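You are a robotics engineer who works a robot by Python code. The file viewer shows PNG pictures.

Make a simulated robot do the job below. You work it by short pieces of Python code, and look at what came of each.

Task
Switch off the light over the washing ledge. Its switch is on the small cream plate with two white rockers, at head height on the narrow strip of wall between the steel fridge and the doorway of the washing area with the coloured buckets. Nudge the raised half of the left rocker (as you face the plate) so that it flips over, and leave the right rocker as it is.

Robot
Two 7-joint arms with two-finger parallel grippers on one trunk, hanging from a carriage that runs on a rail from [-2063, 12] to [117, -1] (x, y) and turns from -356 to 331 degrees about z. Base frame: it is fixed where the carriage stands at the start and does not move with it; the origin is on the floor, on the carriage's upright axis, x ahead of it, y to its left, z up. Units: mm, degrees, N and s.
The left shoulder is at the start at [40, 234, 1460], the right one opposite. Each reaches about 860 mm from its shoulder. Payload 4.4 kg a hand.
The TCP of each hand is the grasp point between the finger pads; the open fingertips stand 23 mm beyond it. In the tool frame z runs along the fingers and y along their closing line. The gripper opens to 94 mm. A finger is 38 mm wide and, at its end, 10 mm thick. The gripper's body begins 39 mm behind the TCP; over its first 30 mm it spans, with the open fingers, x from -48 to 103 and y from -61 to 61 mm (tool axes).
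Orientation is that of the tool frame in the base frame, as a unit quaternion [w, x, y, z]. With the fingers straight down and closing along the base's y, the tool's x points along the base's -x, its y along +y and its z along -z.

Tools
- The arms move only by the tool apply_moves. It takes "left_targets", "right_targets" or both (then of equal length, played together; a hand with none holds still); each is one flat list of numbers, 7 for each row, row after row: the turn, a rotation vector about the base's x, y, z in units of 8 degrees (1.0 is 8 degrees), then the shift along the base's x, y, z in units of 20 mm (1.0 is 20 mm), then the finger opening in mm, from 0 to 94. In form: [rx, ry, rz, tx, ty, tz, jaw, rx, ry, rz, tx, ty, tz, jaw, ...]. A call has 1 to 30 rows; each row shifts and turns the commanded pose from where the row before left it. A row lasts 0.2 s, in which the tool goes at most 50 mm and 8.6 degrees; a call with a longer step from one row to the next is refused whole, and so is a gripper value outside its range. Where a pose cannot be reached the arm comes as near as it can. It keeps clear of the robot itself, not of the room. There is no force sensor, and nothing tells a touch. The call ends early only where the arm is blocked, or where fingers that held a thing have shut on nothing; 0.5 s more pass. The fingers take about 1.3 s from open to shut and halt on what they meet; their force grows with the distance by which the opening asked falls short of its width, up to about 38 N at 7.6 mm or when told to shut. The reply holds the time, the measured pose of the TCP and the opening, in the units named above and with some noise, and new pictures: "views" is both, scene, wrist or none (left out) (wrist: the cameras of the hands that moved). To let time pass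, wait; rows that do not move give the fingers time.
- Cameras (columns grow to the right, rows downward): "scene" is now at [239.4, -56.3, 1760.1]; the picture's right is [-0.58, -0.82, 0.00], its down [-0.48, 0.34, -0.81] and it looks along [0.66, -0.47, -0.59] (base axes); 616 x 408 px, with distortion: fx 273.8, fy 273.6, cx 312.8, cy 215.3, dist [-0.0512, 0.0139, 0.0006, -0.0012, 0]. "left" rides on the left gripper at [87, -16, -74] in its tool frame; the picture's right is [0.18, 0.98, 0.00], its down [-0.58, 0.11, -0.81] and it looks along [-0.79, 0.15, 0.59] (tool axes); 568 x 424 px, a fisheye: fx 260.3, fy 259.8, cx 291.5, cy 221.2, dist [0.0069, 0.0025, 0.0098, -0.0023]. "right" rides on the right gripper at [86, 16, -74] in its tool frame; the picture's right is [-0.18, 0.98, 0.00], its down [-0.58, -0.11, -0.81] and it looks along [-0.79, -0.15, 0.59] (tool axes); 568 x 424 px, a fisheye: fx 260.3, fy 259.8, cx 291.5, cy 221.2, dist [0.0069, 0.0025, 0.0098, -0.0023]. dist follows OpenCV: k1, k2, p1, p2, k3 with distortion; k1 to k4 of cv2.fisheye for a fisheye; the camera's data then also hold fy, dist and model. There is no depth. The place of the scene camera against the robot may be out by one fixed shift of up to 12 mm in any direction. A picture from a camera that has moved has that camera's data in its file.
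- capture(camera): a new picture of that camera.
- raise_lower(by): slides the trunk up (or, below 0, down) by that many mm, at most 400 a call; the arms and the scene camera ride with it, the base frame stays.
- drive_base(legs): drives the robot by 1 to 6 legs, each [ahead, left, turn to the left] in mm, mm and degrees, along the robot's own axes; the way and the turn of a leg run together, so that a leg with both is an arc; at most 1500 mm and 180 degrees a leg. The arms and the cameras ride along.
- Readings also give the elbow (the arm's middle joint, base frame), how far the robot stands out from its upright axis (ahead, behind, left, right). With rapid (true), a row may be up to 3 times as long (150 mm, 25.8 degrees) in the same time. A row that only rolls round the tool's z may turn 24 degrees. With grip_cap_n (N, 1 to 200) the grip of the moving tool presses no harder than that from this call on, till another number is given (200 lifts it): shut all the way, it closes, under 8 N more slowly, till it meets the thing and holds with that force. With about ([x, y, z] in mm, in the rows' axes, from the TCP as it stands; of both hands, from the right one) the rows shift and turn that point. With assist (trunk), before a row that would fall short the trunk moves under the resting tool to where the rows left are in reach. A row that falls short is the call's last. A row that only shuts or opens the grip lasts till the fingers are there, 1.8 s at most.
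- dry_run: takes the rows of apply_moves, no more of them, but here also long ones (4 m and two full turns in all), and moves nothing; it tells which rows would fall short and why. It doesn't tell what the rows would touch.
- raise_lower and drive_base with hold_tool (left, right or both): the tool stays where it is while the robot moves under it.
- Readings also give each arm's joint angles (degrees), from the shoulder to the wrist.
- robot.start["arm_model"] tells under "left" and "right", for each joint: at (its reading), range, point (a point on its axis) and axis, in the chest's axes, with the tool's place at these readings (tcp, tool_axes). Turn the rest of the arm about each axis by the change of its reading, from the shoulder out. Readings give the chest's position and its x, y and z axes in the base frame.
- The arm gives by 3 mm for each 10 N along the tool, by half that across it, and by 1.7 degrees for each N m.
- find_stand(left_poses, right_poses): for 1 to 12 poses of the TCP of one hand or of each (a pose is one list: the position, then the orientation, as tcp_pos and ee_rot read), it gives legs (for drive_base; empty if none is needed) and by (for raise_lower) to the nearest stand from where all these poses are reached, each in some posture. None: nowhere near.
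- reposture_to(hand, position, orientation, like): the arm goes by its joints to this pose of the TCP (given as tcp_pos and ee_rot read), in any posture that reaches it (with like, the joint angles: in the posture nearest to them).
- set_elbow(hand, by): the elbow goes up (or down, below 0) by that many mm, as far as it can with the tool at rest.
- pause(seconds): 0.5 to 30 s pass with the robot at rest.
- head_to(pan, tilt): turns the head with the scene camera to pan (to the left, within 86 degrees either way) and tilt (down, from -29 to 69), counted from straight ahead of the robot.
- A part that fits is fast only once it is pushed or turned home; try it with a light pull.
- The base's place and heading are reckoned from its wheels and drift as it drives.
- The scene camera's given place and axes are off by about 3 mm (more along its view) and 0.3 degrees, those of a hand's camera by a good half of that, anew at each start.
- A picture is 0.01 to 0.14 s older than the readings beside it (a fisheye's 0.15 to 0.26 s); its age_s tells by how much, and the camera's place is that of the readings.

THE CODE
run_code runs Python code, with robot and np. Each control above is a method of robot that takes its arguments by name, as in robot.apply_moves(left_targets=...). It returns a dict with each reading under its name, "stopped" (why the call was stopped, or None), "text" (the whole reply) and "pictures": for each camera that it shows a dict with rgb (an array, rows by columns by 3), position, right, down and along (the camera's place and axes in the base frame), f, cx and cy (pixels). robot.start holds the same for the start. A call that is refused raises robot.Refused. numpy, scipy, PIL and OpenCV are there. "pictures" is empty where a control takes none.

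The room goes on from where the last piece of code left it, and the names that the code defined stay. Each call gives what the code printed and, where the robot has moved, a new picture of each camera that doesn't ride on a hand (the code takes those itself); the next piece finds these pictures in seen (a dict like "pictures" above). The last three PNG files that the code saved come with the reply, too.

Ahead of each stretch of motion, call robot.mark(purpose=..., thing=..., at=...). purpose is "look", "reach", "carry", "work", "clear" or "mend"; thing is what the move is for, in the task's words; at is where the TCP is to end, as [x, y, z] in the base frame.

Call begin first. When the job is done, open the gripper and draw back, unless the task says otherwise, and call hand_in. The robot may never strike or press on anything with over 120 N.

Request:
begin()

```text
The code runs in /workdir/runs/start0.
clock: 0.0
left_tcp_pos: [380.0, -2.2, 1744.1]
left_ee_rot: [0.0, -0.001, 1.0, 0.0]
left_opening: 93.9
left_joint angles: [139.7, 9.6, -84.8, 70.5, -44.4, 115.2, -106.0]
left_elbow: [281.6, 262.8, 1746.2]
right_tcp_pos: [248.8, -286.1, 1717.3]
right_ee_rot: [-0.001, 0.0, 1.0, 0.0]
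right_opening: 94.1
right_joint angles: [10.3, 138.0, 37.1, 106.3, -26.1, 108.2, -139.4]
right_elbow: [10.4, -469.5, 1749.8]
trunk travel left (down, up): [-597.0, 173.0]
robot x, y, heading: [1.2, -0.2, 0.2]
stands out: [428.0, 94.0, 338.0, 556.0]
chest position: [-0.5, -0.2, 1458.2]
chest axes: [[1.0, 0.0, 0.0], [0.0, 1.0, 0.0], [0.0, 0.0, 1.0]]
head pan, tilt: [-35.3, 36.0]
at 0 s; pictures: scene
```

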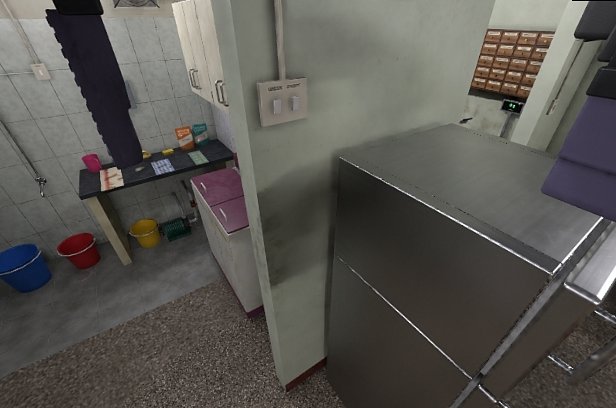

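```python
import numpy as np, cv2
from PIL import Image
print(robot.start.keys())
for k,v in robot.start.items():
    if k not in ('pictures','text'): print(k, v)
P={}
for c in ['scene','left','right']:
    r=robot.capture(camera=c)
    p=r['pictures'][c]; P[c]=p
    print(c,{k:v for k,v in p.items() if k!='rgb'})
s=P['scene']['rgb']
Image.fromarray(s[60:140,240:330]).resize((900,800),Image.BICUBIC).save('crop.png')
Image.fromarray(P['left']['rgb']).save('left.png')
Image.fromarray(P['right']['rgb']).save('right.png')
```

```text
dict_keys(['stopped', 'text', 'clock', 'left_tcp_pos', 'left_ee_rot', 'left_opening', 'left_joint angles', 'left_elbow', 'right_tcp_pos', 'right_ee_rot', 'right_opening', 'right_joint angles', 'right_elbow', 'trunk travel left (down, up)', 'robot x, y, heading', 'stands out', 'chest position', 'chest axes', 'head pan, tilt', 'pictures', 'arm_model'])
stopped None
clock 0.0
left_tcp_pos [380.0, -2.2, 1744.1]
left_ee_rot [0.0, -0.001, 1.0, 0.0]
left_opening 93.9
left_joint angles [139.7, 9.6, -84.8, 70.5, -44.4, 115.2, -106.0]
left_elbow [281.6, 262.8, 1746.2]
right_tcp_pos [248.8, -286.1, 1717.3]
right_ee_rot [-0.001, 0.0, 1.0, 0.0]
right_opening 94.1
right_joint angles [10.3, 138.0, 37.1, 106.3, -26.1, 108.2, -139.4]
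right_elbow [10.4, -469.5, 1749.8]
trunk travel left (down, up) [-597.0, 173.0]
robot x, y, heading [1.2, -0.2, 0.2]
stands out [428.0, 94.0, 338.0, 556.0]
chest position [-0.5, -0.2, 1458.2]
chest axes [[1.0, 0.0, 0.0], [0.0, 1.0, 0.0], [0.0, 0.0, 1.0]]
head pan, tilt [-35.3, 36.0]
arm_model {'left': {'at': [139.69, 9.59, -84.81, 70.48, -44.38, 115.15, -105.98], 'range': [[-66.0, 170.0], [-23.0, 147.0], [-147.0, 147.0], [2.0, 144.0], [-164.0, 164.0], [-115.0, 115.0], [-172.0, 172.0]], 'point': [[40.0, 161.4, 0.0], [40.0, 234.3, 0.0], [111.7, 253.1, 84.5], [280.1, 266.1, 287.4], [324.4, 190.6, 352.0], [379.6, -1.9, 446.2], [379.6, -1.9, 391.2]], 'axis': [[0.0, -1.0, 0.0], [-0.7626, 0.0, 0.6469], [-0.6379, -0.1667, -0.7519], [0.7692, -0.0893, -0.6328], [-0.2492, 0.8699, -0.4257], [0.9613, 0.2755, 0.0001], [-0.0003, 0.0007, 1.0]], 'slides': [False, False, False, False, False, False, False], 'tcp': [379.7, -2.0, 284.2], 'tool_axes': [[-1.0, -0.0003, -0.0003], [-0.0003, 1.0, -0.0007], [0.0003, -0.0007, -1.0]]}, 'right': {'at': [10.34, 137.98, 37.05, 106.34, -26.07, 108.19, -139.44], 'range': [[-66.0, 170.0], [-23.0, 147.0], [-147.0, 147.0], [2.0, 144.0], [-164.0, 164.0], [-115.0, 115.0], [-172.0, 172.0]], 'point': [[40.0, -161.4, 0.0], [40.0, -234.4, 0.0], [25.0, -309.6, 82.1], [12.4, -471.1, 290.6], [89.8, -422.9, 349.8], [249.5, -286.1, 419.0], [249.5, -286.1, 364.0]], 'axis': [[0.0, -1.0, 0.0], [-0.9838, 0.0, -0.1794], [-0.1333, -0.6695, 0.7308], [-0.6886, 0.5929, 0.4175], [0.7215, 0.6179, 0.3126], [-0.6505, 0.7595, 0.0], [0.0003, 0.0003, -1.0]], 'slides': [False, False, False, False, False, False, False], 'tcp': [249.5, -286.0, 257.0], 'tool_axes': [[-1.0, -0.0002, -0.0003], [-0.0002, 1.0, 0.0003], [0.0003, 0.0003, -1.0]]}}
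scene {'position': array([ 239.4,  -56.3, 1760.1]), 'right': array([-0.5784, -0.8157,  0.    ]), 'down': array([-0.479 ,  0.3397, -0.8094]), 'along': array([ 0.6603, -0.4682, -0.5872]), 'f': 273.8, 'cx': 312.8, 'cy': 215.3, 'fy': 273.6, 'dist': array([-0.0512,  0.0139,  0.0006, -0.0012,  0.    ]), 'model': 'radial', 'age_s': 0.05}
left {'position': array([ 292.6,  -16.9, 1817.5]), 'right': array([-1.853e-01,  9.827e-01, -5.000e-04]), 'down': array([0.5799, 0.1097, 0.8072]), 'along': array([ 0.7934,  0.1493, -0.5903]), 'f': 260.3, 'cx': 291.5, 'cy': 221.2, 'fy': 259.8, 'dist': array([ 0.0069,  0.0025,  0.0098, -0.0023]), 'model': 'fisheye', 'age_s': 0.205}
right {'position': array([ 163. , -270.1, 1793.1]), 'right': array([1.832e-01, 9.830e-01, 2.000e-04]), 'down': array([ 0.5817, -0.1085,  0.8061]), 'along': array([ 0.7925, -0.1476, -0.5917]), 'f': 260.3, 'cx': 291.5, 'cy': 221.2, 'fy': 259.8, 'dist': array([ 0.0069,  0.0025,  0.0098, -0.0023]), 'model': 'fisheye', 'age_s': 0.173}
at 0 s; pictures: crop.png, left.png, right.png
```

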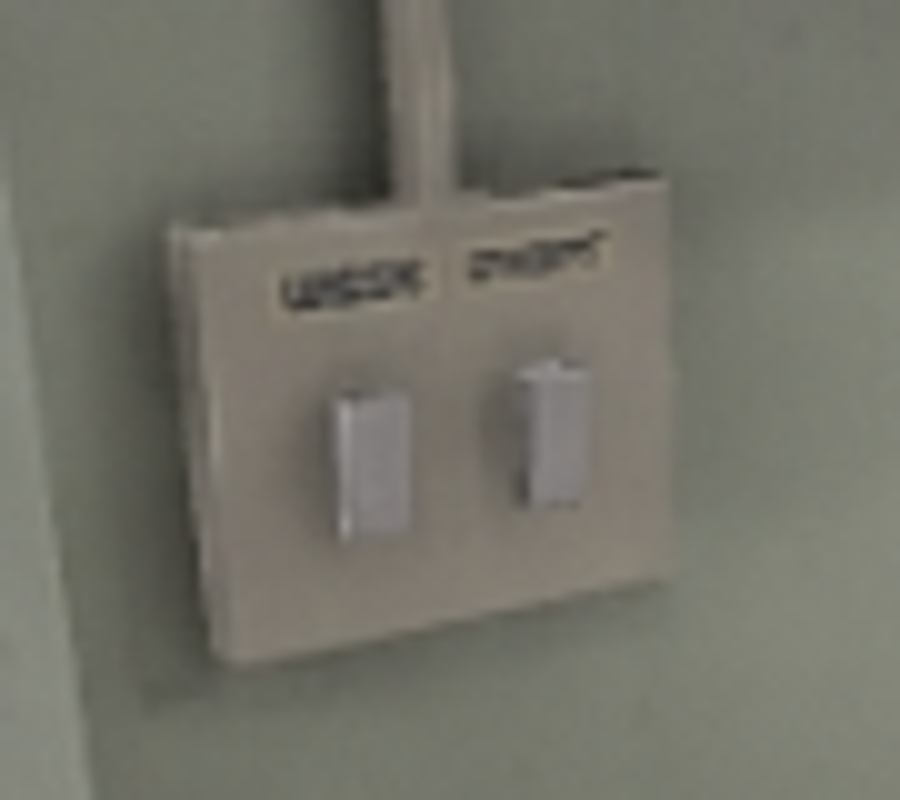

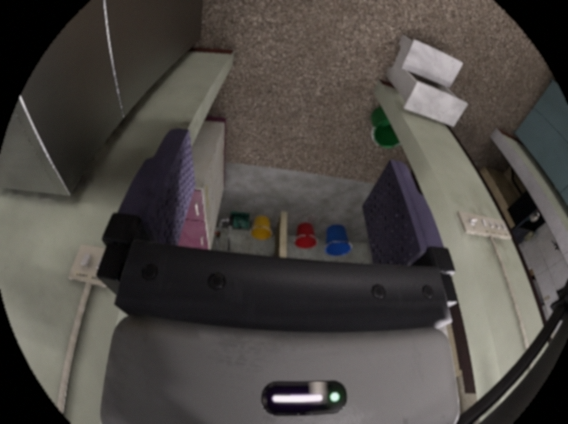

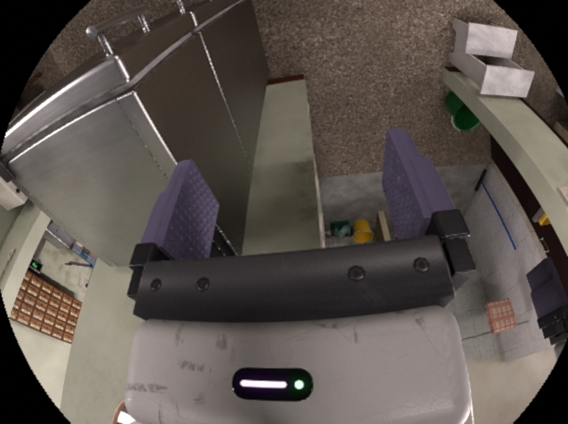

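```python
def ray(p,u,v):
    K=np.array([[p['f'],0,p['cx']],[0,p.get('fy',p['f']),p['cy']],[0,0,1.]])
    pt=np.array([[[u,v]]],float)
    if p.get('model')=='fisheye':
        n=cv2.fisheye.undistortPoints(pt,K,np.array(p['dist'],float).reshape(4,1))[0,0]
    else:
        n=cv2.undistortPoints(pt,K,np.array(p['dist'],float))[0,0]
    d=n[0]*np.array(p['right'])+n[1]*np.array(p['down'])+np.array(p['along'])
    return np.array(p['position'],float), d/np.linalg.norm(d)
def proj(p,X):
    K=np.array([[p['f'],0,p['cx']],[0,p.get('fy',p['f']),p['cy']],[0,0,1.]])
    R=np.array([p['right'],p['down'],p['along']])
    c=((np.array(X,float).reshape(-1,3)-p['position'])@R.T).reshape(-1,1,3)
    if p.get('model')=='fisheye':
        o,_=cv2.fisheye.projectPoints(c,np.zeros(3),np.zeros(3),K,np.array(p['dist'],float))
    else:
        o,_=cv2.projectPoints(c,np.zeros(3),np.zeros(3),K,np.array(p['dist'],float))
    return o.reshape(-1,2)
def onplane(p,u,v,axis,val):
    o,d=ray(p,u,v); return o+d*(val-o[axis])/d[axis]
def tri(rs):
    A=np.zeros((3,3));b=np.zeros(3)
    for o,d in rs:
        M=np.eye(3)-np.outer(d,d);A+=M;b+=M@o
    X=np.linalg.solve(A,b)
    return X,[float(np.linalg.norm(np.cross(X-o,d))) for o,d in rs]
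np.set_printoptions(precision=1,suppress=True)
def crop(p,u0,v0,u1,v1,sc,name,gain=1.0):
    a=np.clip(p['rgb'][v0:v1,u0:u1].astype(float)*gain,0,255).astype(np.uint8)
    Image.fromarray(a).resize(((u1-u0)*sc,(v1-v0)*sc),Image.BICUBIC).save(name)
S=P['scene']
for uv in [(287,392),(326,365),(248,319),(263,313)]:
    print(uv,onplane(S,*uv,2,0))
print('right',[onplane(P['right'],*uv,2,0) for uv in [(267,80),(304,75)]])
print('left',[onplane(P['left'],*uv,2,0) for uv in [(193,47),(233,50)]])
crop(P['left'],50,225,130,305,10,'l.png',1.3)
Image.fromarray(S['rgb']).resize((1232,816),Image.BICUBIC).save('s.png')
```

```text
(287, 392) [ 868.7 -318.4    0. ]
(326, 365) [ 861.2 -599.8    0. ]
(248, 319) [1447.  -338.6    0. ]
(263, 313) [1429.7 -450.7    0. ]
right [array([ 864. , -577.4,    0. ]), array([ 875. , -313.4,    0. ])]
left [array([ 861.8, -600.3,    0. ]), array([ 867.7, -314.1,   -0. ])]
at 0 s; pictures: l.png, s.png
```

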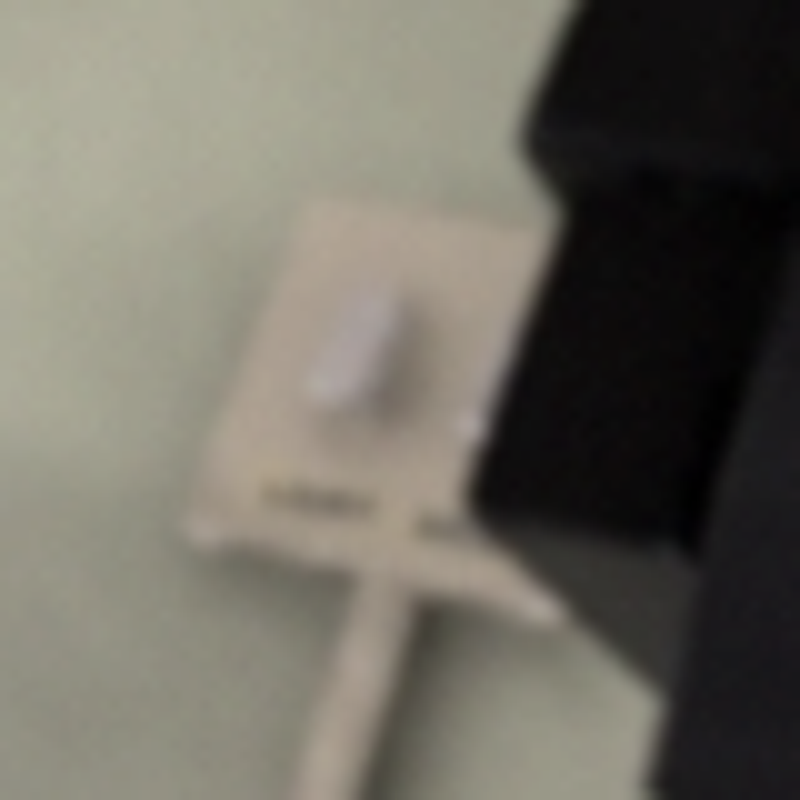

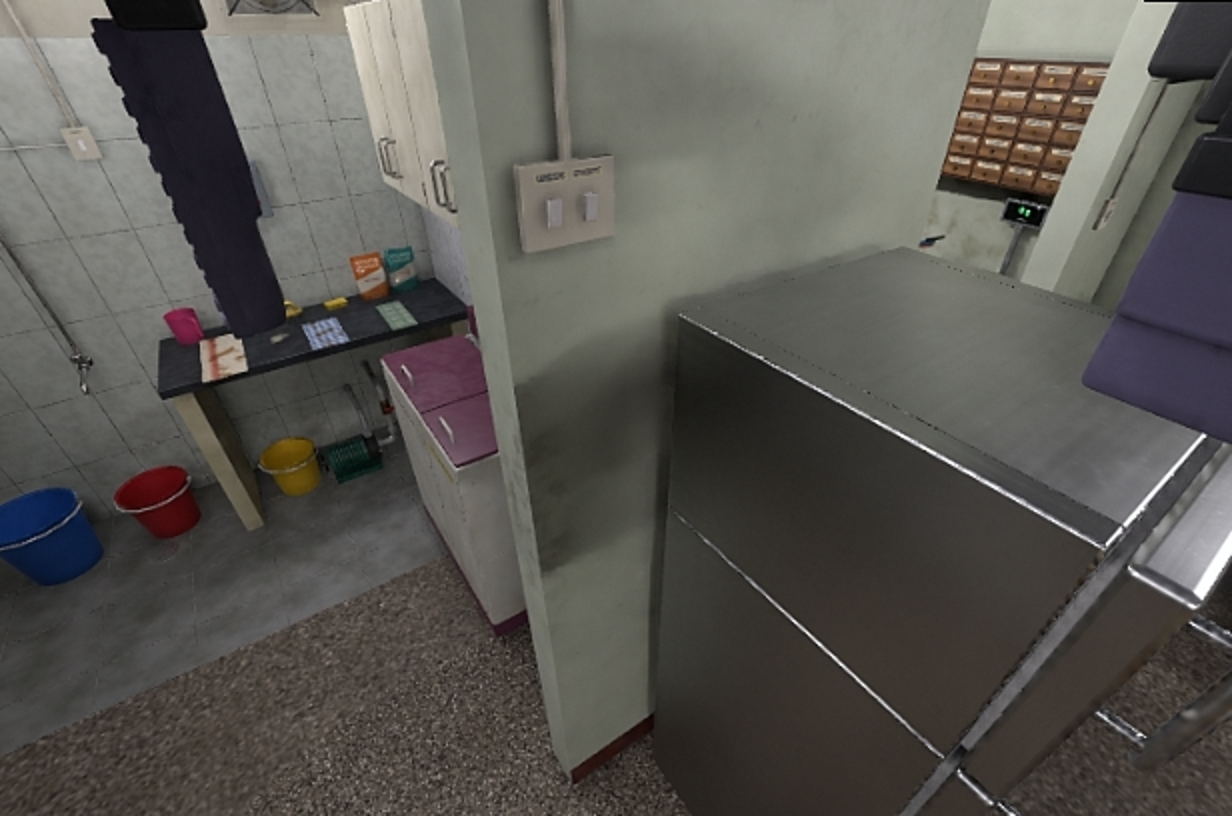

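```python
def c2(u,v,u0,v0,sc): return (u0+(u+.5)/sc-.5, v0+(v+.5)/sc-.5)
L=P['left']
prs={'TR':((668,181),(188,535)),'BR':((672,577),(308,197)),'TL':((185,235),(552,615)),'Rrock':((560,438),(355,352))}
for k,(a,b) in prs.items():
    print(k,tri([ray(S,*c2(*a,240,60,10)),ray(L,*c2(*b,50,225,10))]))
for x in (850,860,870):
    print(x,[onplane(S,*c2(*a,240,60,10),0,x) for a in [(185,235),(668,181),(672,577),(235,665),(378,468),(560,438)]])
# fridge top corners
Rr=P['right']
print('fridge far', tri([ray(S,340,157),ray(L,72,195)]))
print('fridge near', tri([ray(S,551,273),ray(Rr,134,93),ray(L,20,98)]))
```

```text
TR (array([ 885.8, -496.7, 1639.4]), [3.052247793528698, 3.052247793528999])
BR (array([ 862.9, -481.5, 1545.3]), [3.963355151075169, 3.9633551510750724])
TL (array([ 807.5, -324.5, 1658.3]), [6.846030787038464, 6.84603078703863])
Rrock (array([ 870.3, -451.5, 1584.1]), [3.392238503279521, 3.3922385032793057])
850 [array([ 850. , -339.6, 1645.2]), array([ 850. , -470.1, 1644. ]), array([ 850. , -469.7, 1547.1]), array([ 850. , -341.1, 1547.7]), array([ 850. , -384.1, 1587.8]), array([ 850. , -436.3, 1587.5])]
860 [array([ 860. , -344.3, 1643.3]), array([ 860. , -476.9, 1642.1]), array([ 860. , -476.5, 1543.6]), array([ 860. , -345.8, 1544.2]), array([ 860. , -389.5, 1585. ]), array([ 860. , -442.5, 1584.6])]
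870 [array([ 870. , -348.9, 1641.4]), array([ 870. , -483.6, 1640.2]), array([ 870. , -483.3, 1540.1]), array([ 870. , -350.4, 1540.7]), array([ 870. , -394.8, 1582.2]), array([ 870. , -448.7, 1581.8])]
fridge far (array([ 828.3, -574.5, 1413.4]), [1.564840040117272, 1.5648400401171376])
fridge near (array([ 284.9, -345.3, 1602.6]), [48.81429818673878, 95.50570605932212, 119.82021388462249])
at 0 s; pictures: none, as the robot has not moved
```

```python
from scipy.spatial.transform import Rotation as Rot
print('fridge near',onplane(S,551,273,2,1413))
def Rq(q): return Rot.from_quat([q[1],q[2],q[3],q[0]])
def qR(R): q=R.as_quat(); return [q[3],q[0],q[1],q[2]]
st=robot.start
tp=np.array(st['right_tcp_pos']);R0=Rq(st['right_ee_rot'])
im=cv2.resize(Rr['rgb'],None,fx=2,fy=2,interpolation=cv2.INTER_CUBIC)
for sy in (-1,1):
    for x in (-19,0,19):
        for y in (47,57):
            for z in (23,0):
                u,v=proj(Rr,tp+R0.apply([x,sy*y,z]))[0]
                cv2.circle(im,(int(2*u+.5),int(2*v+.5)),2,(255,255,0) if z else (0,255,0),-1)
Image.fromarray(im).save('r.png')
print(onplane(S,542,191,1,-229),onplane(S,615,219,1,-229),onplane(S,559,157,1,-229))
def Rtool(z,x):
    z=np.array(z,float);z/=np.linalg.norm(z);x=np.array(x,float);x-=z*(x@z);x/=np.linalg.norm(x)
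    return Rot.from_matrix(np.c_[x,np.cross(z,x),z])
def rows_to(p0,Ra,p1,Rb,n,j0,j1):
    rv=np.degrees((Rb*Ra.inv()).as_rotvec())/8/n; t=(np.array(p1)-p0)/20/n
    return [list(rv)+list(t)+[j0+(j1-j0)*(i+1)/n] for i in range(n)]
flat=lambda rows:[float(v) for r in rows for v in r]
for name,x in (('cam below',[0,0,-1]),('cam left',[0,1,0]),('cam right',[0,-1,0])):
    Rb=Rtool([1,0,0],x)
    rows=rows_to(tp,R0,[740,-388,1596],Rb,18,94,0)+rows_to(np.array([740,-388,1596]),Rb,[835,-388,1596],Rb,4,0,0)
    r=robot.dry_run(right_targets=flat(rows))
    print(name,r['text'])
```

```text
fridge near [ 254.5 -570.2 1413. ]
[ 268.5 -229.  1686.7] [ 237.4 -229.  1686.8] [ 269.2 -229.  1706.3]
cam below every row is in reach
cam left right hand would fall short: row 22 (row 22: joint 2, 7 at its end (1 is at the shoulder); short by 7.0 mm and 0.0 degrees; another posture of the arm reaches the last pose; with assist the robot looks for a place from which the rows are in reach)
cam right right hand would fall short: row 22 (row 22: joint 2, 7 at its end (1 is at the shoulder); short by 7.0 mm and 0.0 degrees; another posture of the arm reaches the last pose; with assist the robot looks for a place from which the rows are in reach)
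at 0 s; pictures: scene, r.png
```

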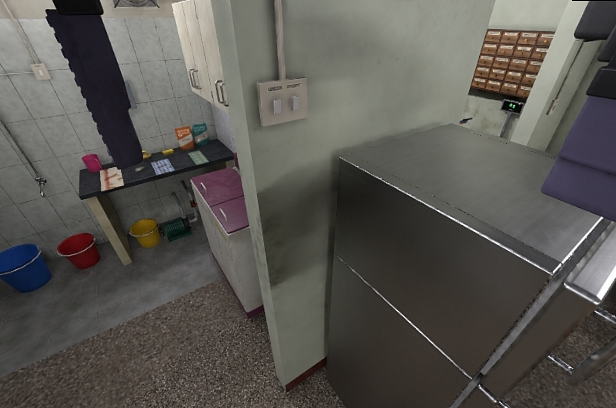

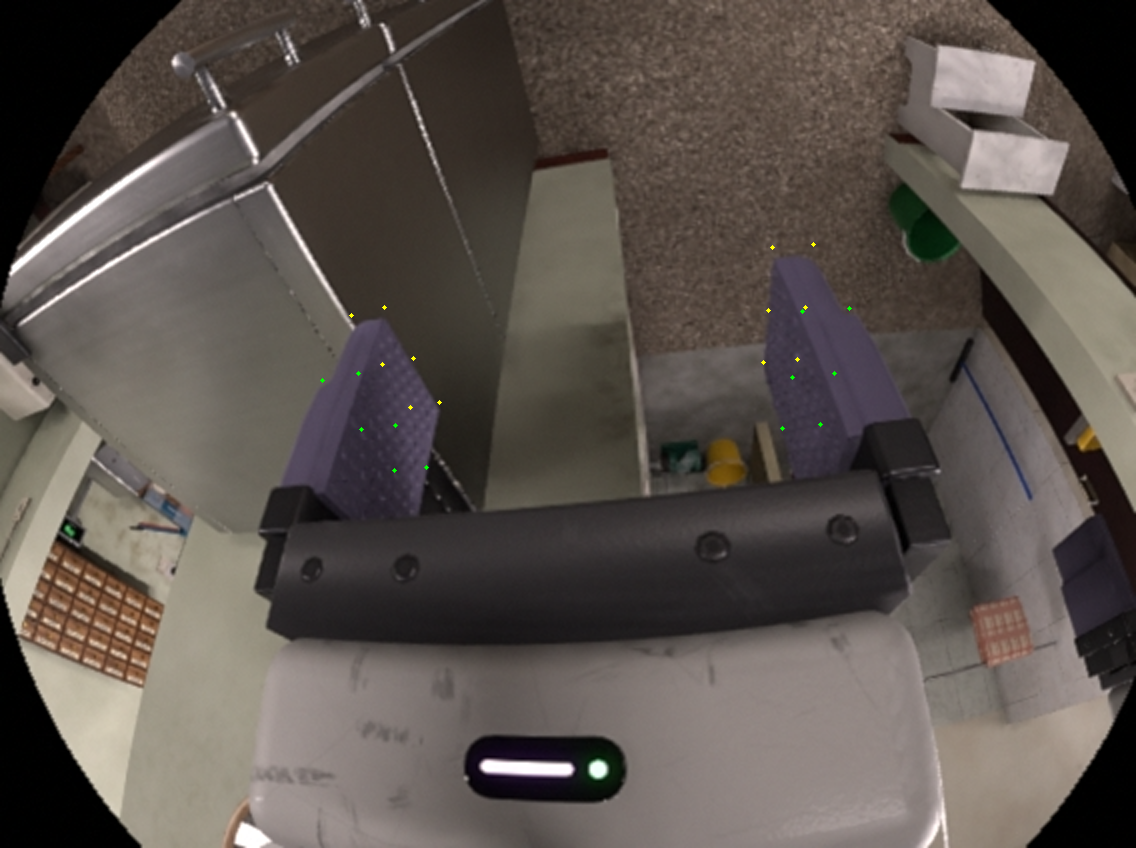

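```python
def ease(n,k=3):
    w=np.ones(n)
    for i in range(min(k,n//2)):
        w[i]=w[n-1-i]=(i+1)/(k+1)
    return w/w.sum()
def rows_e(p0,Ra,p1,Rb,n,j0,j1,k=2):
    w=ease(n,k);s=np.cumsum(w)
    rv=np.degrees((Rb*Ra.inv()).as_rotvec())/8; t=(np.array(p1,float)-p0)/20
    return [list(rv*w[i])+list(t*w[i])+[float(np.clip(j0+(j1-j0)*min(1,s[i]*1.6),0,94))] for i in range(n)]
th=np.radians(12)
Rb=Rtool([np.cos(th),0,np.sin(th)],[0,0,-1])
EDGE=np.array([17,0,22.5])
goal=np.array([770,-388,1588])-Rb.apply(EDGE)
rows=rows_e(tp,R0,goal,Rb,16,94,0)
for r_ in rows:
    if r_[6]<14: r_[6]=0
d=robot.dry_run(right_targets=flat(rows)); print(goal,d['text'],list(d.keys()))
if 'every row is in reach' in d['text']:
    robot.mark(purpose='reach',thing='left rocker of the cream switch plate',at=[float(v) for v in goal])
    r=robot.apply_moves(right_targets=flat(rows),views='none')
    print(r['text'])
    c=robot.capture(camera='right'); H1=c['pictures']['right']
    Image.fromarray(H1['rgb']).resize((1136,848),Image.BICUBIC).save('h1.png')
```

```text
[ 744.5 -388.  1600. ] right hand would fall short: row 15, 16 (row 15: joint 1, 5 at its end (1 is at the shoulder); short by 26.0 mm and 5.0 degrees; another posture of the arm reaches the last pose; with assist the robot looks for a place from which the rows are in reach) ['stopped', 'text', 'right hand would fall short', 'pictures']
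at 0 s; pictures: scene
```

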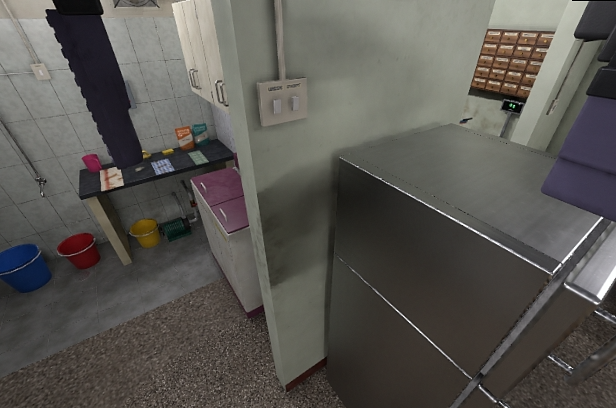

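```python
from scipy.optimize import least_squares
AM=robot.start['arm_model']['right']
chest=np.array(st['chest position'])
def fk(q):
    R=Rot.identity();t=np.zeros(3);pts=[]
    for i in range(7):
        p=np.array(AM['point'][i]);a=np.array(AM['axis'][i]);a=a/np.linalg.norm(a)
        pts.append(R.apply(p)+t+chest)
        Ri=Rot.from_rotvec(a*np.radians(q[i]-AM['at'][i]))
        t=t+R.apply(p-Ri.apply(p));R=R*Ri
    return R.apply(AM['tcp'])+t+chest, R*Rot.from_matrix(np.array(AM['tool_axes']).T), pts
lo,hi=np.array(AM['range']).T
def ik(p,R,q0,w=0.01):
    def f(q):
        a,b,_=fk(q);return np.r_[a-p,np.degrees((b*R.inv()).as_rotvec())*3,(q-q0)*w]
    s=least_squares(f,np.clip(q0,lo+.1,hi-.1),bounds=(lo,hi));return s.x,np.linalg.norm(s.fun[:6])
q0=np.array(st['right_joint angles'])
for name,x in (('below',[0,0,-1]),('left',[0,1,0]),('right',[0,-1,0])):
  for pitch in (0,10):
    th=np.radians(pitch);Rb=Rtool([np.cos(th),0,np.sin(th)],x)
    q=q0.copy();rv=(Rb*R0.inv()).as_rotvec()
    for s in np.linspace(0,1,13)[1:]:
        q,e=ik(tp+s*(np.array([745,-388,1600])-tp),Rot.from_rotvec(rv*s)*R0,q)
    print(name,pitch,q,round(e,1),fk(q)[2][3])
    q,e=ik(np.array([835,-388,1608]),Rb,q);print('    ',q,round(e,1),fk(q)[2][3])
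for pitch in (0,4,8,12):
  for yaw in (0,-10):
    th=np.radians(pitch);Rb=Rot.from_euler('z',yaw,degrees=True)*Rtool([np.cos(th),0,np.sin(th)],[0,0,-1])
    g1=np.array([770,-388,1590])-Rb.apply(EDGE);g2=np.array([865,-388,1594])-Rb.apply(EDGE)
    d=robot.dry_run(right_targets=flat(rows_e(tp,R0,g1,Rb,16,94,0)+rows_e(g1,Rb,g2,Rb,6,0,0)))
    print(pitch,yaw,d['text'][:170])
```

```text
below 0 [ -57.3  131.7   59.6   78.6 -159.1   24.4  -89.3] 0.0 [ 274.6 -496.3 1590.3]
     [ -66.   147.    61.2   47.3 -139.3   10.1 -106.3] 2.3 [ 346.2 -415.6 1578.2]
below 10 [ -66.   129.    73.6   78.9 -164.    25.8  -94.2] 18.7 [ 279.7 -506.8 1555.5]
     [ -66.   147.    60.4   48.  -164.    11.2  -81.2] 19.7 [ 346.3 -415.8 1577.8]
left 0 [ -40.4  147.    20.8   78.6   -9.3  -21.8 -119.6] 0.0 [ 269.4 -429.3 1682.9]
     [ -64.4  147.    56.1   48.9   20.4   -9.4 -172. ] 7.2 [ 343.1 -416.8 1584.3]
left 10 [ -42.6  147.    20.    79.7  -20.7  -34.3 -109.1] 0.0 [ 277.6 -429.6 1673.9]
     [ -66.   147.    55.6   49.4  -22.   -15.1 -130.3] 3.2 [ 346.5 -416.9 1575.5]
right 0 [ -52.4  134.    50.5   78.6 -164.    23.  -168.4] 0.0 [ 271.6 -487.2 1611.7]
     [ -64.4  147.    56.1   48.9 -159.6    9.4 -172. ] 7.2 [ 343.  -416.8 1584.3]
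right 10 [ -56.6  132.3   58.4   78.6 -164.    25.6 -172. ] 25.7 [ 275.4 -493.7 1594. ]
     [ -66.   147.    60.4   48.1 -164.    11.2 -171.2] 19.7 [ 346.3 -415.8 1577.8]
0 0 right hand would fall short: row 22 (row 22: joint 1, 2 at its end (1 is at the shoulder); short by 10.0 mm and 0.0 degrees; another posture of the arm reaches the last p
0 -10 right hand would fall short: row 21, 22 (row 21: joint 1, 2 at its end (1 is at the shoulder); short by 9.0 mm and 0.0 degrees; another posture of the arm reaches the las
4 0 right hand would fall short: row 22 (row 22: joint 1, 2, 5 at its end (1 is at the shoulder); short by 9.0 mm and 1.0 degrees; another posture of the arm reaches the last
4 -10 right hand would fall short: row 21, 22 (row 21: joint 1, 2, 5 at its end (1 is at the shoulder); short by 8.0 mm and 0.0 degrees; another posture of the arm reaches the 
8 0 right hand would fall short: row 15, 16 (row 15: joint 1, 5 at its end (1 is at the shoulder); short by 7.0 mm and 2.0 degrees; another posture of the arm reaches the las
8 -10 right hand would fall short: row 15, 16 (row 15: joint 1, 5 at its end (1 is at the shoulder); short by 11.0 mm and 3.0 degrees; another posture of the arm reaches the la
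12 0 right hand would fall short: row 15, 16 (row 15: joint 1, 5 at its end (1 is at the shoulder); short by 23.0 mm and 5.0 degrees; another posture of the arm reaches the la
12 -10 right hand would fall short: row 14, 15, 16 (row 14: joint 5 at its end (1 is at the shoulder); short by 9.0 mm and 2.0 degrees; another posture of the arm reaches the la
at 0 s; pictures: scene
```

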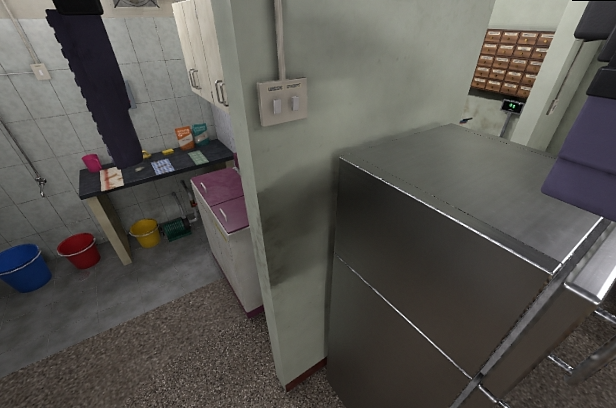

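```python
for name,x,tipoff in (('below',[0,0,-1],[17,0,22.5]),('left',[0,1,0],[0,0,22.5])):
  for pitch in (0,8,14):
    for yaw in (0,8,14):
        th=np.radians(pitch);Rb=Rot.from_euler('z',yaw,degrees=True)*Rtool([np.cos(th),0,np.sin(th)],x)
        g1=np.array([780,-388,1594])-Rb.apply(tipoff);g2=np.array([870,-388,1594])-Rb.apply(tipoff)
        d=robot.dry_run(right_targets=flat(rows_e(tp,R0,g1,Rb,19,94,0)+rows_e(g1,Rb,g2,Rb,6,0,0)))
        q=q0.copy();rv=(Rb*R0.inv()).as_rotvec()
        for s in np.linspace(0,1,10)[1:]:
            q,e=ik(tp+s*(g1-tp),Rot.from_rotvec(rv*s)*R0,q)
        q,e=ik(g2,Rb,q)
        print(name,pitch,yaw,q,round(e,1),d['text'][:150])
print(robot.find_stand(right_poses=[[835,-388,1596]+[float(v) for v in qR(Rtool([1,0,0],[0,1,0]))]])['text'])
```

```text
below 0 0 [ -66.   147.    61.2   46.9 -139.4    9.5 -106.2] 14.9 right hand would fall short: row 24, 25 (row 24: joint 1, 2 at its end (1 is at the shoulder); short by 7.0 mm and 0.0 degrees; another posture of the
below 0 8 [ -66.   147.    57.6   43.6 -164.    -2.3  -78.9] 16.2 right hand would fall short: row 24, 25 (row 24: joint 2 at its end (1 is at the shoulder); short by 14.0 mm and 0.0 degrees; another posture of the a
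below 0 14 [ -66.   147.    56.7   41.  -164.   -10.   -78.1] 19.1 right hand would fall short: row 24, 25 (row 24: joint 1, 2, 5 at its end (1 is at the shoulder); short by 14.0 mm and 0.0 degrees; another posture of
below 8 0 [ -66.   147.    59.9   47.8 -164.    10.3  -80.8] 18.7 right hand would fall short: row 18, 19 (row 18: joint 1, 5 at its end (1 is at the shoulder); short by 7.0 mm and 2.0 degrees; another posture of the
below 8 8 [ -66.   147.    54.    45.2  -73.5   -8.6 -166.7] 13.2 right hand would fall short: row 18, 19, 23 (row 18: joint 1, 5 at its end (1 is at the shoulder); short by 3.0 mm and 1.0 degrees; another posture of
below 8 14 [ -66.   147.    52.    42.7 -108.9  -12.9 -129.2] 16.8 right hand would fall short: row 24, 25 (row 24: joint 1, 2 at its end (1 is at the shoulder); short by 9.0 mm and 0.0 degrees; another posture of the
below 14 0 [ -66.   147.    60.4   48.1 -164.    11.4  -81.2] 33.8 right hand would fall short: row 17, 18, 19 (row 17: joint 1, 5 at its end (1 is at the shoulder); short by 11.0 mm and 3.0 degrees; another posture o
below 14 8 [ -66.   147.    59.2   44.4 -164.     0.8  -79.8] 37.1 right hand would fall short: row 17, 18, 19, 23 (row 17: joint 1, 5 at its end (1 is at the shoulder); short by 9.0 mm and 2.0 degrees; another postur
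below 14 14 [ -66.   147.    48.7   44.3  -86.9  -19.  -148.5] 18.1 right hand would fall short: row 24, 25 (row 24: joint 1, 2 at its end (1 is at the shoulder); short by 12.0 mm and 0.0 degrees; another posture of th
left 0 0 [ -66.   147.    57.2   48.3   19.4   -9.1 -172. ] 14.0 right hand would fall short: row 24, 25 (row 24: joint 1, 2, 7 at its end (1 is at the shoulder); short by 9.0 mm and 0.0 degrees; another posture of 
left 0 8 [ -66.   147.    55.5   44.6   20.6    1.9 -172. ] 14.2 right hand would fall short: row 24 (row 24: joint 1, 2 at its end (1 is at the shoulder); short by 12.0 mm and 0.0 degrees; another posture of the ar
left 0 14 [ -66.   147.    53.5   42.2 -150.4   -9.8    0.5] 17.8 right hand would fall short: row 24, 25 (row 24: joint 1, 2, 7 at its end (1 is at the shoulder); short by 12.0 mm and 0.0 degrees; another posture of
left 8 0 [ -66.   147.    53.5   49.9  -20.   -14.2 -130.6] 14.9 right hand would fall short: row 24, 25 (row 24: joint 1, 2 at its end (1 is at the shoulder); short by 8.0 mm and 0.0 degrees; another posture of the
left 8 8 [-66.  147.   50.9  46.6 -67.4 -10.9 -80.7] 15.4 right hand would fall short: row 24, 25 (row 24: joint 1, 2 at its end (1 is at the shoulder); short by 8.0 mm and 0.0 degrees; another posture of the
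left 8 14 [-66.  147.   48.9  44.3 -98.7 -14.3 -47.5] 18.8 right hand would fall short: row 24, 25 (row 24: joint 1, 2 at its end (1 is at the shoulder); short by 12.0 mm and 0.0 degrees; another posture of th
left 14 0 [ -66.   147.    50.5   51.3  -32.4  -20.7 -116.4] 18.8 right hand would fall short: row 24, 25 (row 24: joint 1, 2 at its end (1 is at the shoulder); short by 13.0 mm and 0.0 degrees; another posture of th
left 14 8 [-66.  147.   47.9  48.2 -60.9 -18.6 -85.2] 19.2 right hand would fall short: row 24, 25 (row 24: joint 1, 2 at its end (1 is at the shoulder); short by 13.0 mm and 0.0 degrees; another posture of th
left 14 14 [-66.  147.   46.1  46.  -81.1 -20.4 -62.7] 22.4 right hand would fall short: row 24, 25 (row 24: joint 1, 2 at its end (1 is at the shoulder); short by 16.0 mm and 0.0 degrees; another posture of th
legs: [[113.8, -0.7, 0.0]]
by: 0.0
at 0 s; pictures: scene
```

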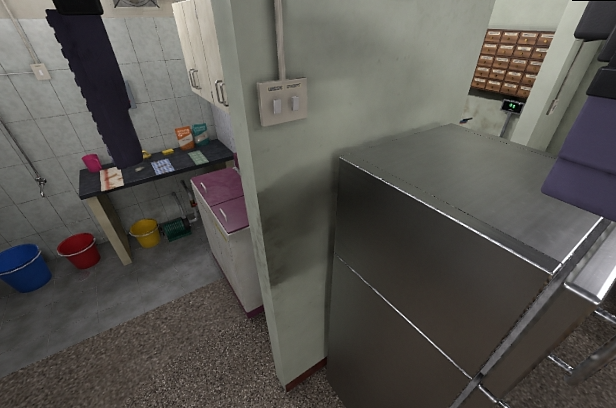

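```python
robot.mark(purpose='reach',thing='left rocker of the cream switch plate',at=[359.,-286.,1717.])
r=robot.drive_base(legs=[[110,0,0]])
print(r['text'])
S2=robot.capture(camera='scene')['pictures']['scene']
u,v=proj(S2,[860,-412,1592])[0];u0,v0=int(u)-45,int(v)-40;print(u0,v0)
crop(S2,u0,v0,u0+90,v0+80,10,'c.png',1.3)
```

```text
clock: 1.4
left_tcp_pos: [491.6, -3.8, 1744.7]
left_ee_rot: [0.0, -0.002, 1.0, 0.0]
left_opening: 93.9
left_joint angles: [139.7, 9.6, -84.8, 70.5, -44.4, 115.2, -106.0]
left_elbow: [394.5, 266.9, 1748.2]
right_tcp_pos: [362.2, -285.6, 1715.8]
right_ee_rot: [-0.001, -0.001, 1.0, 0.0]
right_opening: 94.1
right_joint angles: [10.3, 138.0, 37.1, 106.3, -26.1, 108.2, -139.4]
right_elbow: [125.0, -469.5, 1749.5]
trunk travel left (down, up): [-597.0, 173.0]
robot x, y, heading: [110.4, -4.8, 0.1]
stands out: [428.0, 94.0, 338.0, 556.0]
chest position: [112.7, -0.5, 1461.1]
chest axes: [[1.0, 0.0019, 0.0], [-0.0019, 1.0, -0.0001], [0.0, 0.0001, 1.0]]
head pan, tilt: [-35.3, 36.0]
266 72
at 1 s; pictures: scene, c.png
```

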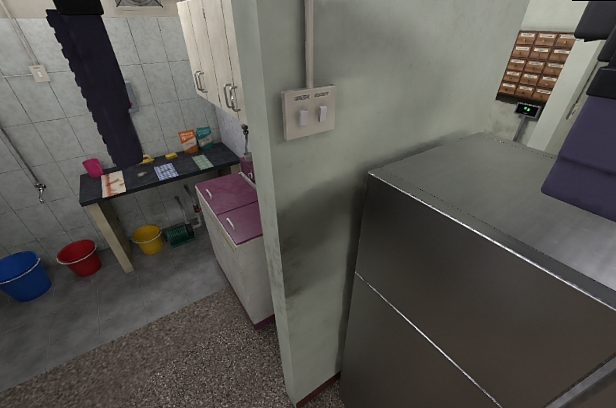

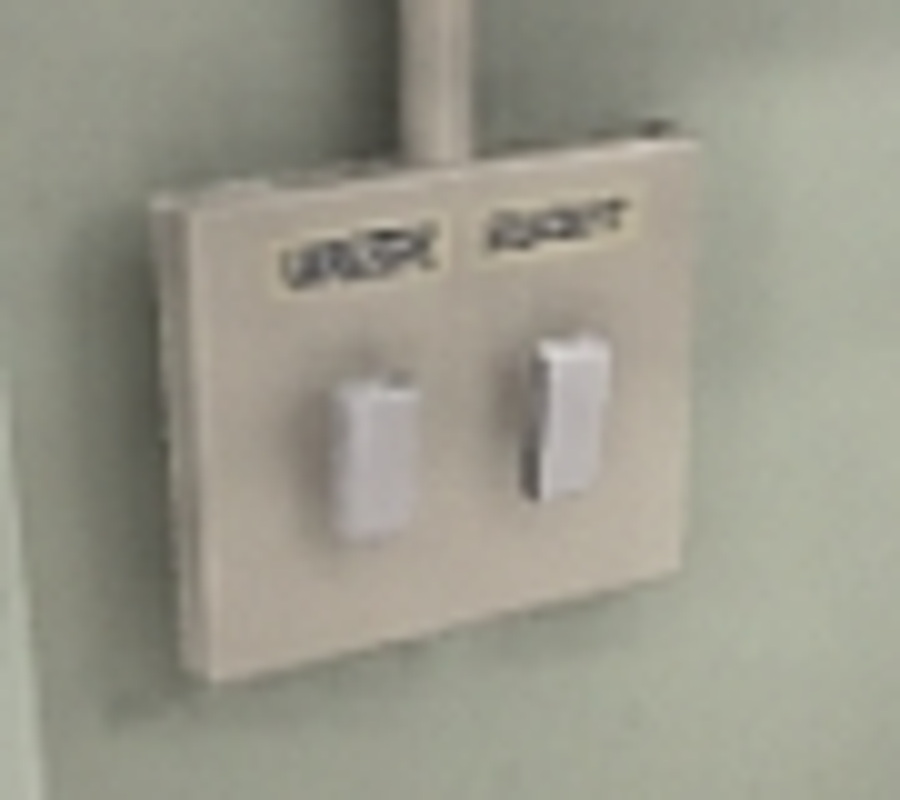

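```python
A={'TL':(185,238),'TR':(668,181),'BR':(672,577),'BL':(235,665),'Lr':(378,470),'Rr':(560,440)}
B={'TL':(190,208),'TR':(698,146),'BR':(682,567),'BL':(213,683),'Lr':(381,465),'Rr':(574,422)}
for k in A: print(k,tri([ray(S,*c2(*A[k],240,60,10)),ray(S2,*c2(*B[k],266,72,10))]), onplane(S2,*c2(*B[k],266,72,10),0,860))
cur=robot.capture(camera='left');Image.fromarray(cur['pictures']['left']['rgb']).resize((1136,848),Image.BICUBIC).save('l2.png')
tp=np.array(cur['right_tcp_pos']);R0=Rq(cur['right_ee_rot']);chest=np.array(cur['chest position']);print(tp,chest)
for name,x,tipoff in (('below',[0,0,-1],[17,0,22.5]),('left',[0,1,0],[0,0,22.5]),('right',[0,-1,0],[0,0,22.5])):
  for pitch in (0,6):
    for yaw in (0,):
        th=np.radians(pitch);Rb=Rot.from_euler('z',yaw,degrees=True)*Rtool([np.cos(th),0,np.sin(th)],x)
        g1=np.array([780,-388,1594])-Rb.apply(tipoff);g2=np.array([875,-388,1594])-Rb.apply(tipoff)
        d=robot.dry_run(right_targets=flat(rows_e(tp,R0,g1,Rb,18,94,0)+rows_e(g1,Rb,g2,Rb,6,0,0)))
        q=q0.copy();rv=(Rb*R0.inv()).as_rotvec()
        print(name,pitch,yaw,d['text'][:150])
        for s in np.linspace(0,1,10)[1:]:
            q,e=ik(tp+s*(g1-tp),Rot.from_rotvec(rv*s)*R0,q)
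            if s>0.5: print('     ',q,round(e,1),fk(q)[2][3])
        q,e=ik(g2,Rb,q)
        print('  end',q,round(e,1),fk(q)[2][3])
```

```text
TL (array([ 834.2, -332.2, 1647.5]), [0.062361730945194295, 0.06236173094545308]) [ 860.  -346.9 1641.4]
TR (array([ 849.4, -469.3, 1642.9]), [1.2715098721710956, 1.2715098721708542]) [ 860.  -477.6 1639.2]
BR (array([ 851.6, -471. , 1546.9]), [0.3779416735576791, 0.3779416735579219]) [ 860.  -478.1 1543.7]
BL (array([ 851.3, -341.4, 1546.9]), [0.4225466160057751, 0.42254661600538285]) [ 860.  -346.1 1542.8]
Lr (array([ 841.4, -379.3, 1589.5]), [0.32552002839225014, 0.32552002839243666]) [ 860.  -391.4 1582.7]
Rr (array([ 847.6, -434.8, 1587.8]), [0.14137035295586844, 0.14137035295561598]) [ 860.  -444.3 1583.6]
Traceback (most recent call last):
  File "code9", line 6, in <module>
    tp=np.array(cur['right_tcp_pos']);R0=Rq(cur['right_ee_rot']);chest=np.array(cur['chest position']);print(tp,chest)
                ~~~^^^^^^^^^^^^^^^^^
KeyError: 'right_tcp_pos'
at 1 s; pictures: l2.png
```

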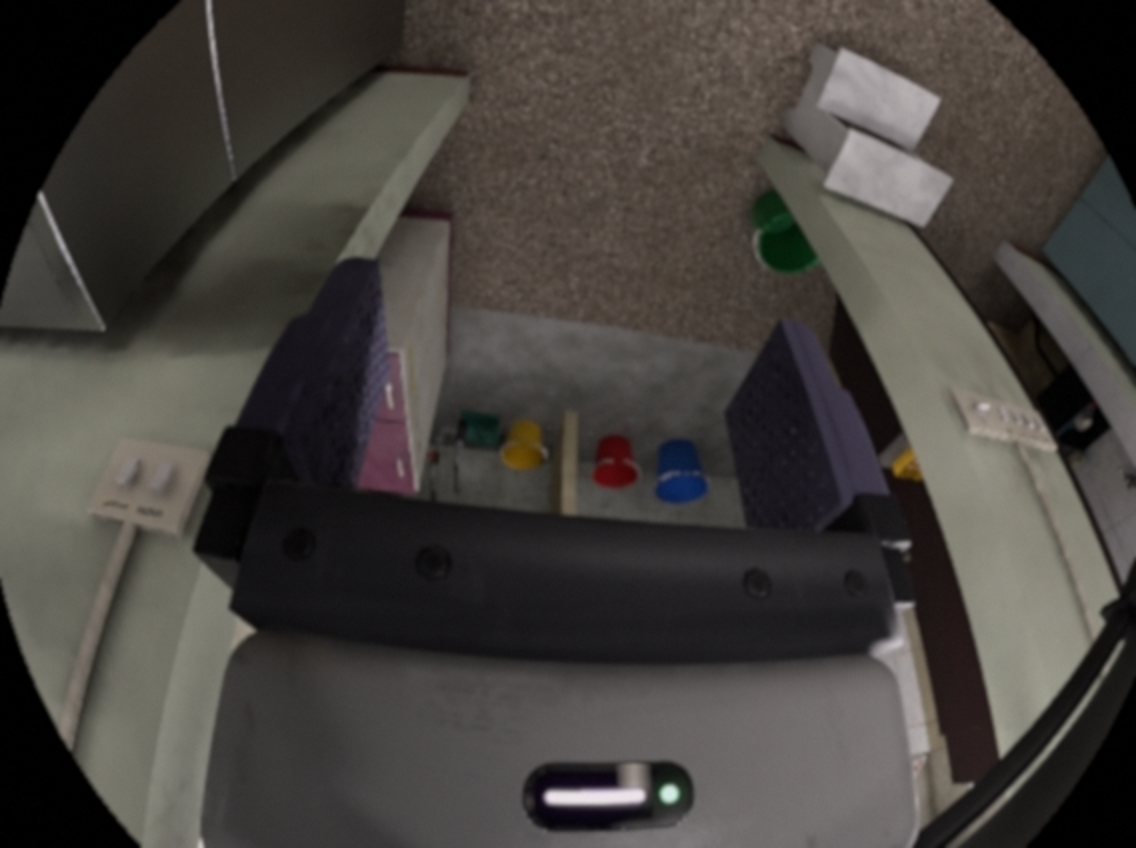

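```python
Lcam0=cur['pictures']['left']
tp=np.array(r['right_tcp_pos']);R0=Rq(r['right_ee_rot']);chest=np.array(r['chest position']);print(tp,chest)
for name,x,tipoff in (('below',[0,0,-1],[17,0,22.5]),('left',[0,1,0],[0,0,22.5]),('right',[0,-1,0],[0,0,22.5])):
  for pitch in (0,6):
    for yaw in (0,):
        th=np.radians(pitch);Rb=Rot.from_euler('z',yaw,degrees=True)*Rtool([np.cos(th),0,np.sin(th)],x)
        g1=np.array([780,-384,1596])-Rb.apply(tipoff);g2=np.array([870,-384,1596])-Rb.apply(tipoff)
        d=robot.dry_run(right_targets=flat(rows_e(tp,R0,g1,Rb,18,94,0)+rows_e(g1,Rb,g2,Rb,6,0,0)))
        q=q0.copy();rv=(Rb*R0.inv()).as_rotvec()
        print(name,pitch,yaw,d['text'][:150])
        for s in np.linspace(0,1,10)[1:]:
            q,e=ik(tp+s*(g1-tp),Rot.from_rotvec(rv*s)*R0,q)
            if s>0.5: print('     ',q,round(e,1),fk(q)[2][3])
        q,e=ik(g2,Rb,q)
        print('  end',q,round(e,1),fk(q)[2][3])
```

```text
[ 362.2 -285.6 1715.8] [ 112.7   -0.5 1461.1]
below 0 0 every row is in reach
      [  -2.   128.8   31.1  112.7  -76.8   57.1 -134.6] 0.0 [ 188.2 -516.7 1707.2]
      [  -6.9  127.5   29.9  112.6  -92.    46.8 -126.7] 0.0 [ 208.7 -522.4 1696.5]
      [ -14.9  125.3   32.2  111.  -112.1   39.7 -114.8] 0.0 [ 237.6 -530.8 1676.7]
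      [ -26.9  122.5   39.4  107.6 -135.1   36.3 -101.6] 0.0 [ 273.  -540.  1644.6]
      [ -41.6  121.1   49.7  101.8 -158.8   34.2  -87.8] 0.0 [ 309.9 -543.1 1607.8]
  end [ -52.   132.4   53.3   81.  -159.8   24.8  -84.4] 0.0 [ 377.8 -494.7 1613.1]
below 6 0 right hand would fall short: row 22 (row 22: joint 1, 5 at its end (1 is at the shoulder); short by 23.0 mm and 1.0 degrees; another posture of the ar
      [  -1.2  127.5   30.6  114.9  -81.2   55.2 -131.5] 0.0 [ 184.5 -522.3 1701.2]
      [  -6.9  125.6   30.2  115.   -99.3   45.6 -121.6] 0.0 [ 207.2 -530.5 1686.7]
      [ -16.6  122.4   34.3  113.5 -122.1   40.3 -108.6] 0.0 [ 239.2 -541.5 1660.5]
      [ -30.2  119.8   42.6  109.7 -146.6   37.7  -94.7] 0.0 [ 275.4 -549.4 1626.3]
      [ -66.   115.2   80.7  103.2 -164.    38.5  -98.6] 1.1 [ 326.2 -560.5 1532.8]
  end [ -66.   127.6   75.1   82.3 -164.    28.5  -95. ] 4.9 [ 386.6 -513.2 1556.4]
left 0 0 every row is in reach
      [   2.9  126.7   20.4  110.8  -52.8   42.3 -107.5] 0.0 [ 170.1 -528.8 1694.7]
      [  0.2 131.1  13.  111.2 -59.2  22.8 -95.9] 0.0 [ 182.4 -512.3 1712.9]
      [ -11.6  123.5   24.1  110.4 -103.4   21.8  -53.2] 0.0 [ 224.4 -540.  1668.4]
      [ -30.7  117.8   42.7  107.8 -136.7   28.9  -23.5] 0.0 [ 271.4 -556.1 1615.8]
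      [ -47.2  118.9   55.4  103.  -160.6   35.7    0.3] 0.0 [ 314.1 -550.3 1586.4]
  end [ -56.3  130.5   58.3   82.2 -161.7   26.4    3.6] 0.0 [ 380.8 -502.6 1593.6]
left 6 0 every row is in reach
      [   3.7  124.8   19.8  112.4  -55.1   39.  -107.4] 0.0 [ 167.6 -536.4 1685. ]
      [  1.3 131.2  10.3 113.  -61.1  16.5 -95.6] 0.0 [ 178.  -513.2 1712.4]
      [ -5.2 145.4  -1.3 112.1 -46.7 -11.7 -96.1] 0.0 [ 211.8 -448.2 1764.8]
      [ -14.6  147.     0.4  109.3  -27.6  -27.8 -106.4] 0.0 [ 262.2 -438.7 1757.2]
      [ -25.   147.     5.6  103.9  -17.3  -41.4 -108.5] 0.0 [ 314.6 -436.4 1733.9]
  end [ -40.2  147.    18.4   83.1  -16.9  -32.1 -111.9] 0.0 [ 381.8 -430.6 1685.7]
right 0 0 every row is in reach
      [  -7.   133.5   35.8  116.2  -92.2   71.4 -169.4] 0.0 [ 211.2 -494.1 1726.9]
      [ -11.7  131.3   34.   116.5 -108.4   62.4 -170.9] 0.0 [ 231.1 -504.6 1710.8]
      [ -17.9  128.8   33.3  114.8 -126.1   53.3 -171.2] 0.0 [ 254.  -516.2 1688.8]
      [ -26.3  125.9   35.   110.4 -145.    43.9 -170.3] 0.0 [ 279.5 -527.6 1659.8]
      [ -40.4  121.7   45.4  103.  -164.    34.2 -171.4] 0.0 [ 309.5 -541.7 1611.3]
  end [ -53.5  131.7   53.3   82.2 -164.    25.7 -170.9] 0.0 [ 379.1 -497.8 1605.6]
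right 6 0 right hand would fall short: row 17, 18 (row 17: joint 5, 7 at its end (1 is at the shoulder); short by 12.0 mm and 3.0 degrees; another posture of th
      [  -6.5  133.6   34.8  118.3  -96.5   70.7 -165.2] 0.0 [ 208.9 -493.7 1727.7]
      [ -11.6  131.3   32.9  118.7 -114.7   62.4 -165.1] 0.0 [ 230.5 -505.1 1710.4]
      [ -18.5  128.3   32.4  116.9 -134.7   54.5 -164.1] 0.0 [ 255.5 -518.3 1685.5]
      [ -27.6  125.2   34.6  112.1 -155.9   46.1 -161.9] 0.0 [ 282.4 -530.6 1653.4]
      [ -42.9  120.8   49.1  103.2 -164.    35.9 -172. ] 16.8 [ 312.  -544.6 1602.4]
  end [ -55.5  131.    56.8   82.3 -164.    27.1 -172. ] 16.7 [ 381.2 -500.3 1597.4]
at 1 s; pictures: scene
```

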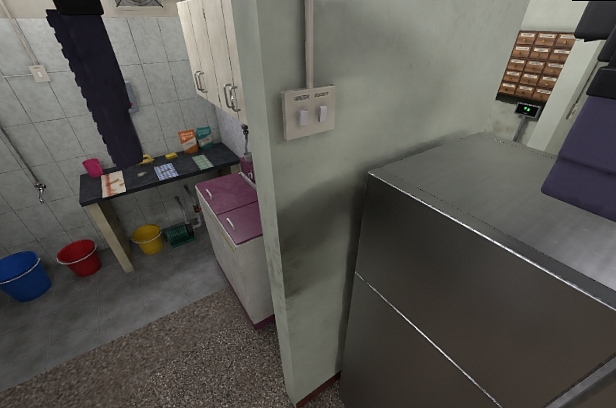

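```python
Rb=Rtool([1,0,0],[0,1,0]);TIP=np.array([0,0,22.5])
goal=np.array([780,-384,1598])-Rb.apply(TIP)
rows=rows_e(tp,R0,goal,Rb,18,94,0)
for r_ in rows:
    if r_[6]<14: r_[6]=0
d=robot.dry_run(right_targets=flat(rows)); print(goal,d['text'])
if 'every row is in reach' in d['text']:
    robot.mark(purpose='reach',thing='left rocker of the cream switch plate',at=[float(v) for v in goal])
    r=robot.apply_moves(right_targets=flat(rows),views='none')
    print(r['text'])
    def avgcap(cam,n=6):
        ps=[robot.capture(camera=cam)['pictures'][cam] for _ in range(n)]
        p=dict(ps[-1]);p['rgb']=np.mean([q['rgb'] for q in ps],0).round().astype(np.uint8)
        for k in ('position','right','down','along'): p[k]=np.mean([q[k] for q in ps],0)
        return p
    H1=avgcap('right');print({k:v for k,v in H1.items() if k!='rgb'})
    Image.fromarray(H1['rgb']).resize((1136,848),Image.BICUBIC).save('h1.png')
```

```text
[ 757.5 -384.  1598. ] every row is in reach
clock: 5.9
left_tcp_pos: [492.1, -3.8, 1744.6]
left_ee_rot: [0.0, -0.002, 1.0, 0.0]
left_opening: 93.9
left_joint angles: [139.7, 9.6, -84.8, 70.6, -44.4, 115.1, -105.9]
left_elbow: [394.0, 263.9, 1745.8]
right_tcp_pos: [760.1, -384.6, 1596.2]
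right_ee_rot: [0.5, 0.502, 0.5, 0.498]
right_opening: 0.0
right_joint angles: [-23.8, 144.6, 9.0, 102.5, -8.6, -32.2, -118.7]
right_elbow: [306.9, -450.3, 1732.4]
right joints allow a turn about the tool's z of: [360.0, -60.0]
trunk travel left (down, up): [-597.0, 173.0]
robot x, y, heading: [110.9, -4.8, 0.1]
stands out: [670.0, 94.0, 338.0, 524.0]
chest position: [113.2, -0.4, 1461.4]
chest axes: [[1.0, 0.0019, 0.0], [-0.0019, 1.0, 0.0001], [0.0, -0.0001, 1.0]]
head pan, tilt: [-35.3, 36.0]
{'position': array([ 685.4, -297.2, 1613.4]), 'right': array([ 0. , -0.2,  1. ]), 'down': array([-0.8, -0.6, -0.1]), 'along': array([ 0.6, -0.8, -0.2]), 'f': 260.3, 'cx': 291.5, 'cy': 221.2, 'fy': 259.8, 'dist': array([ 0.,  0.,  0., -0.]), 'model': 'fisheye', 'age_s': 0.172}
at 6 s; pictures: scene, h1.png
```

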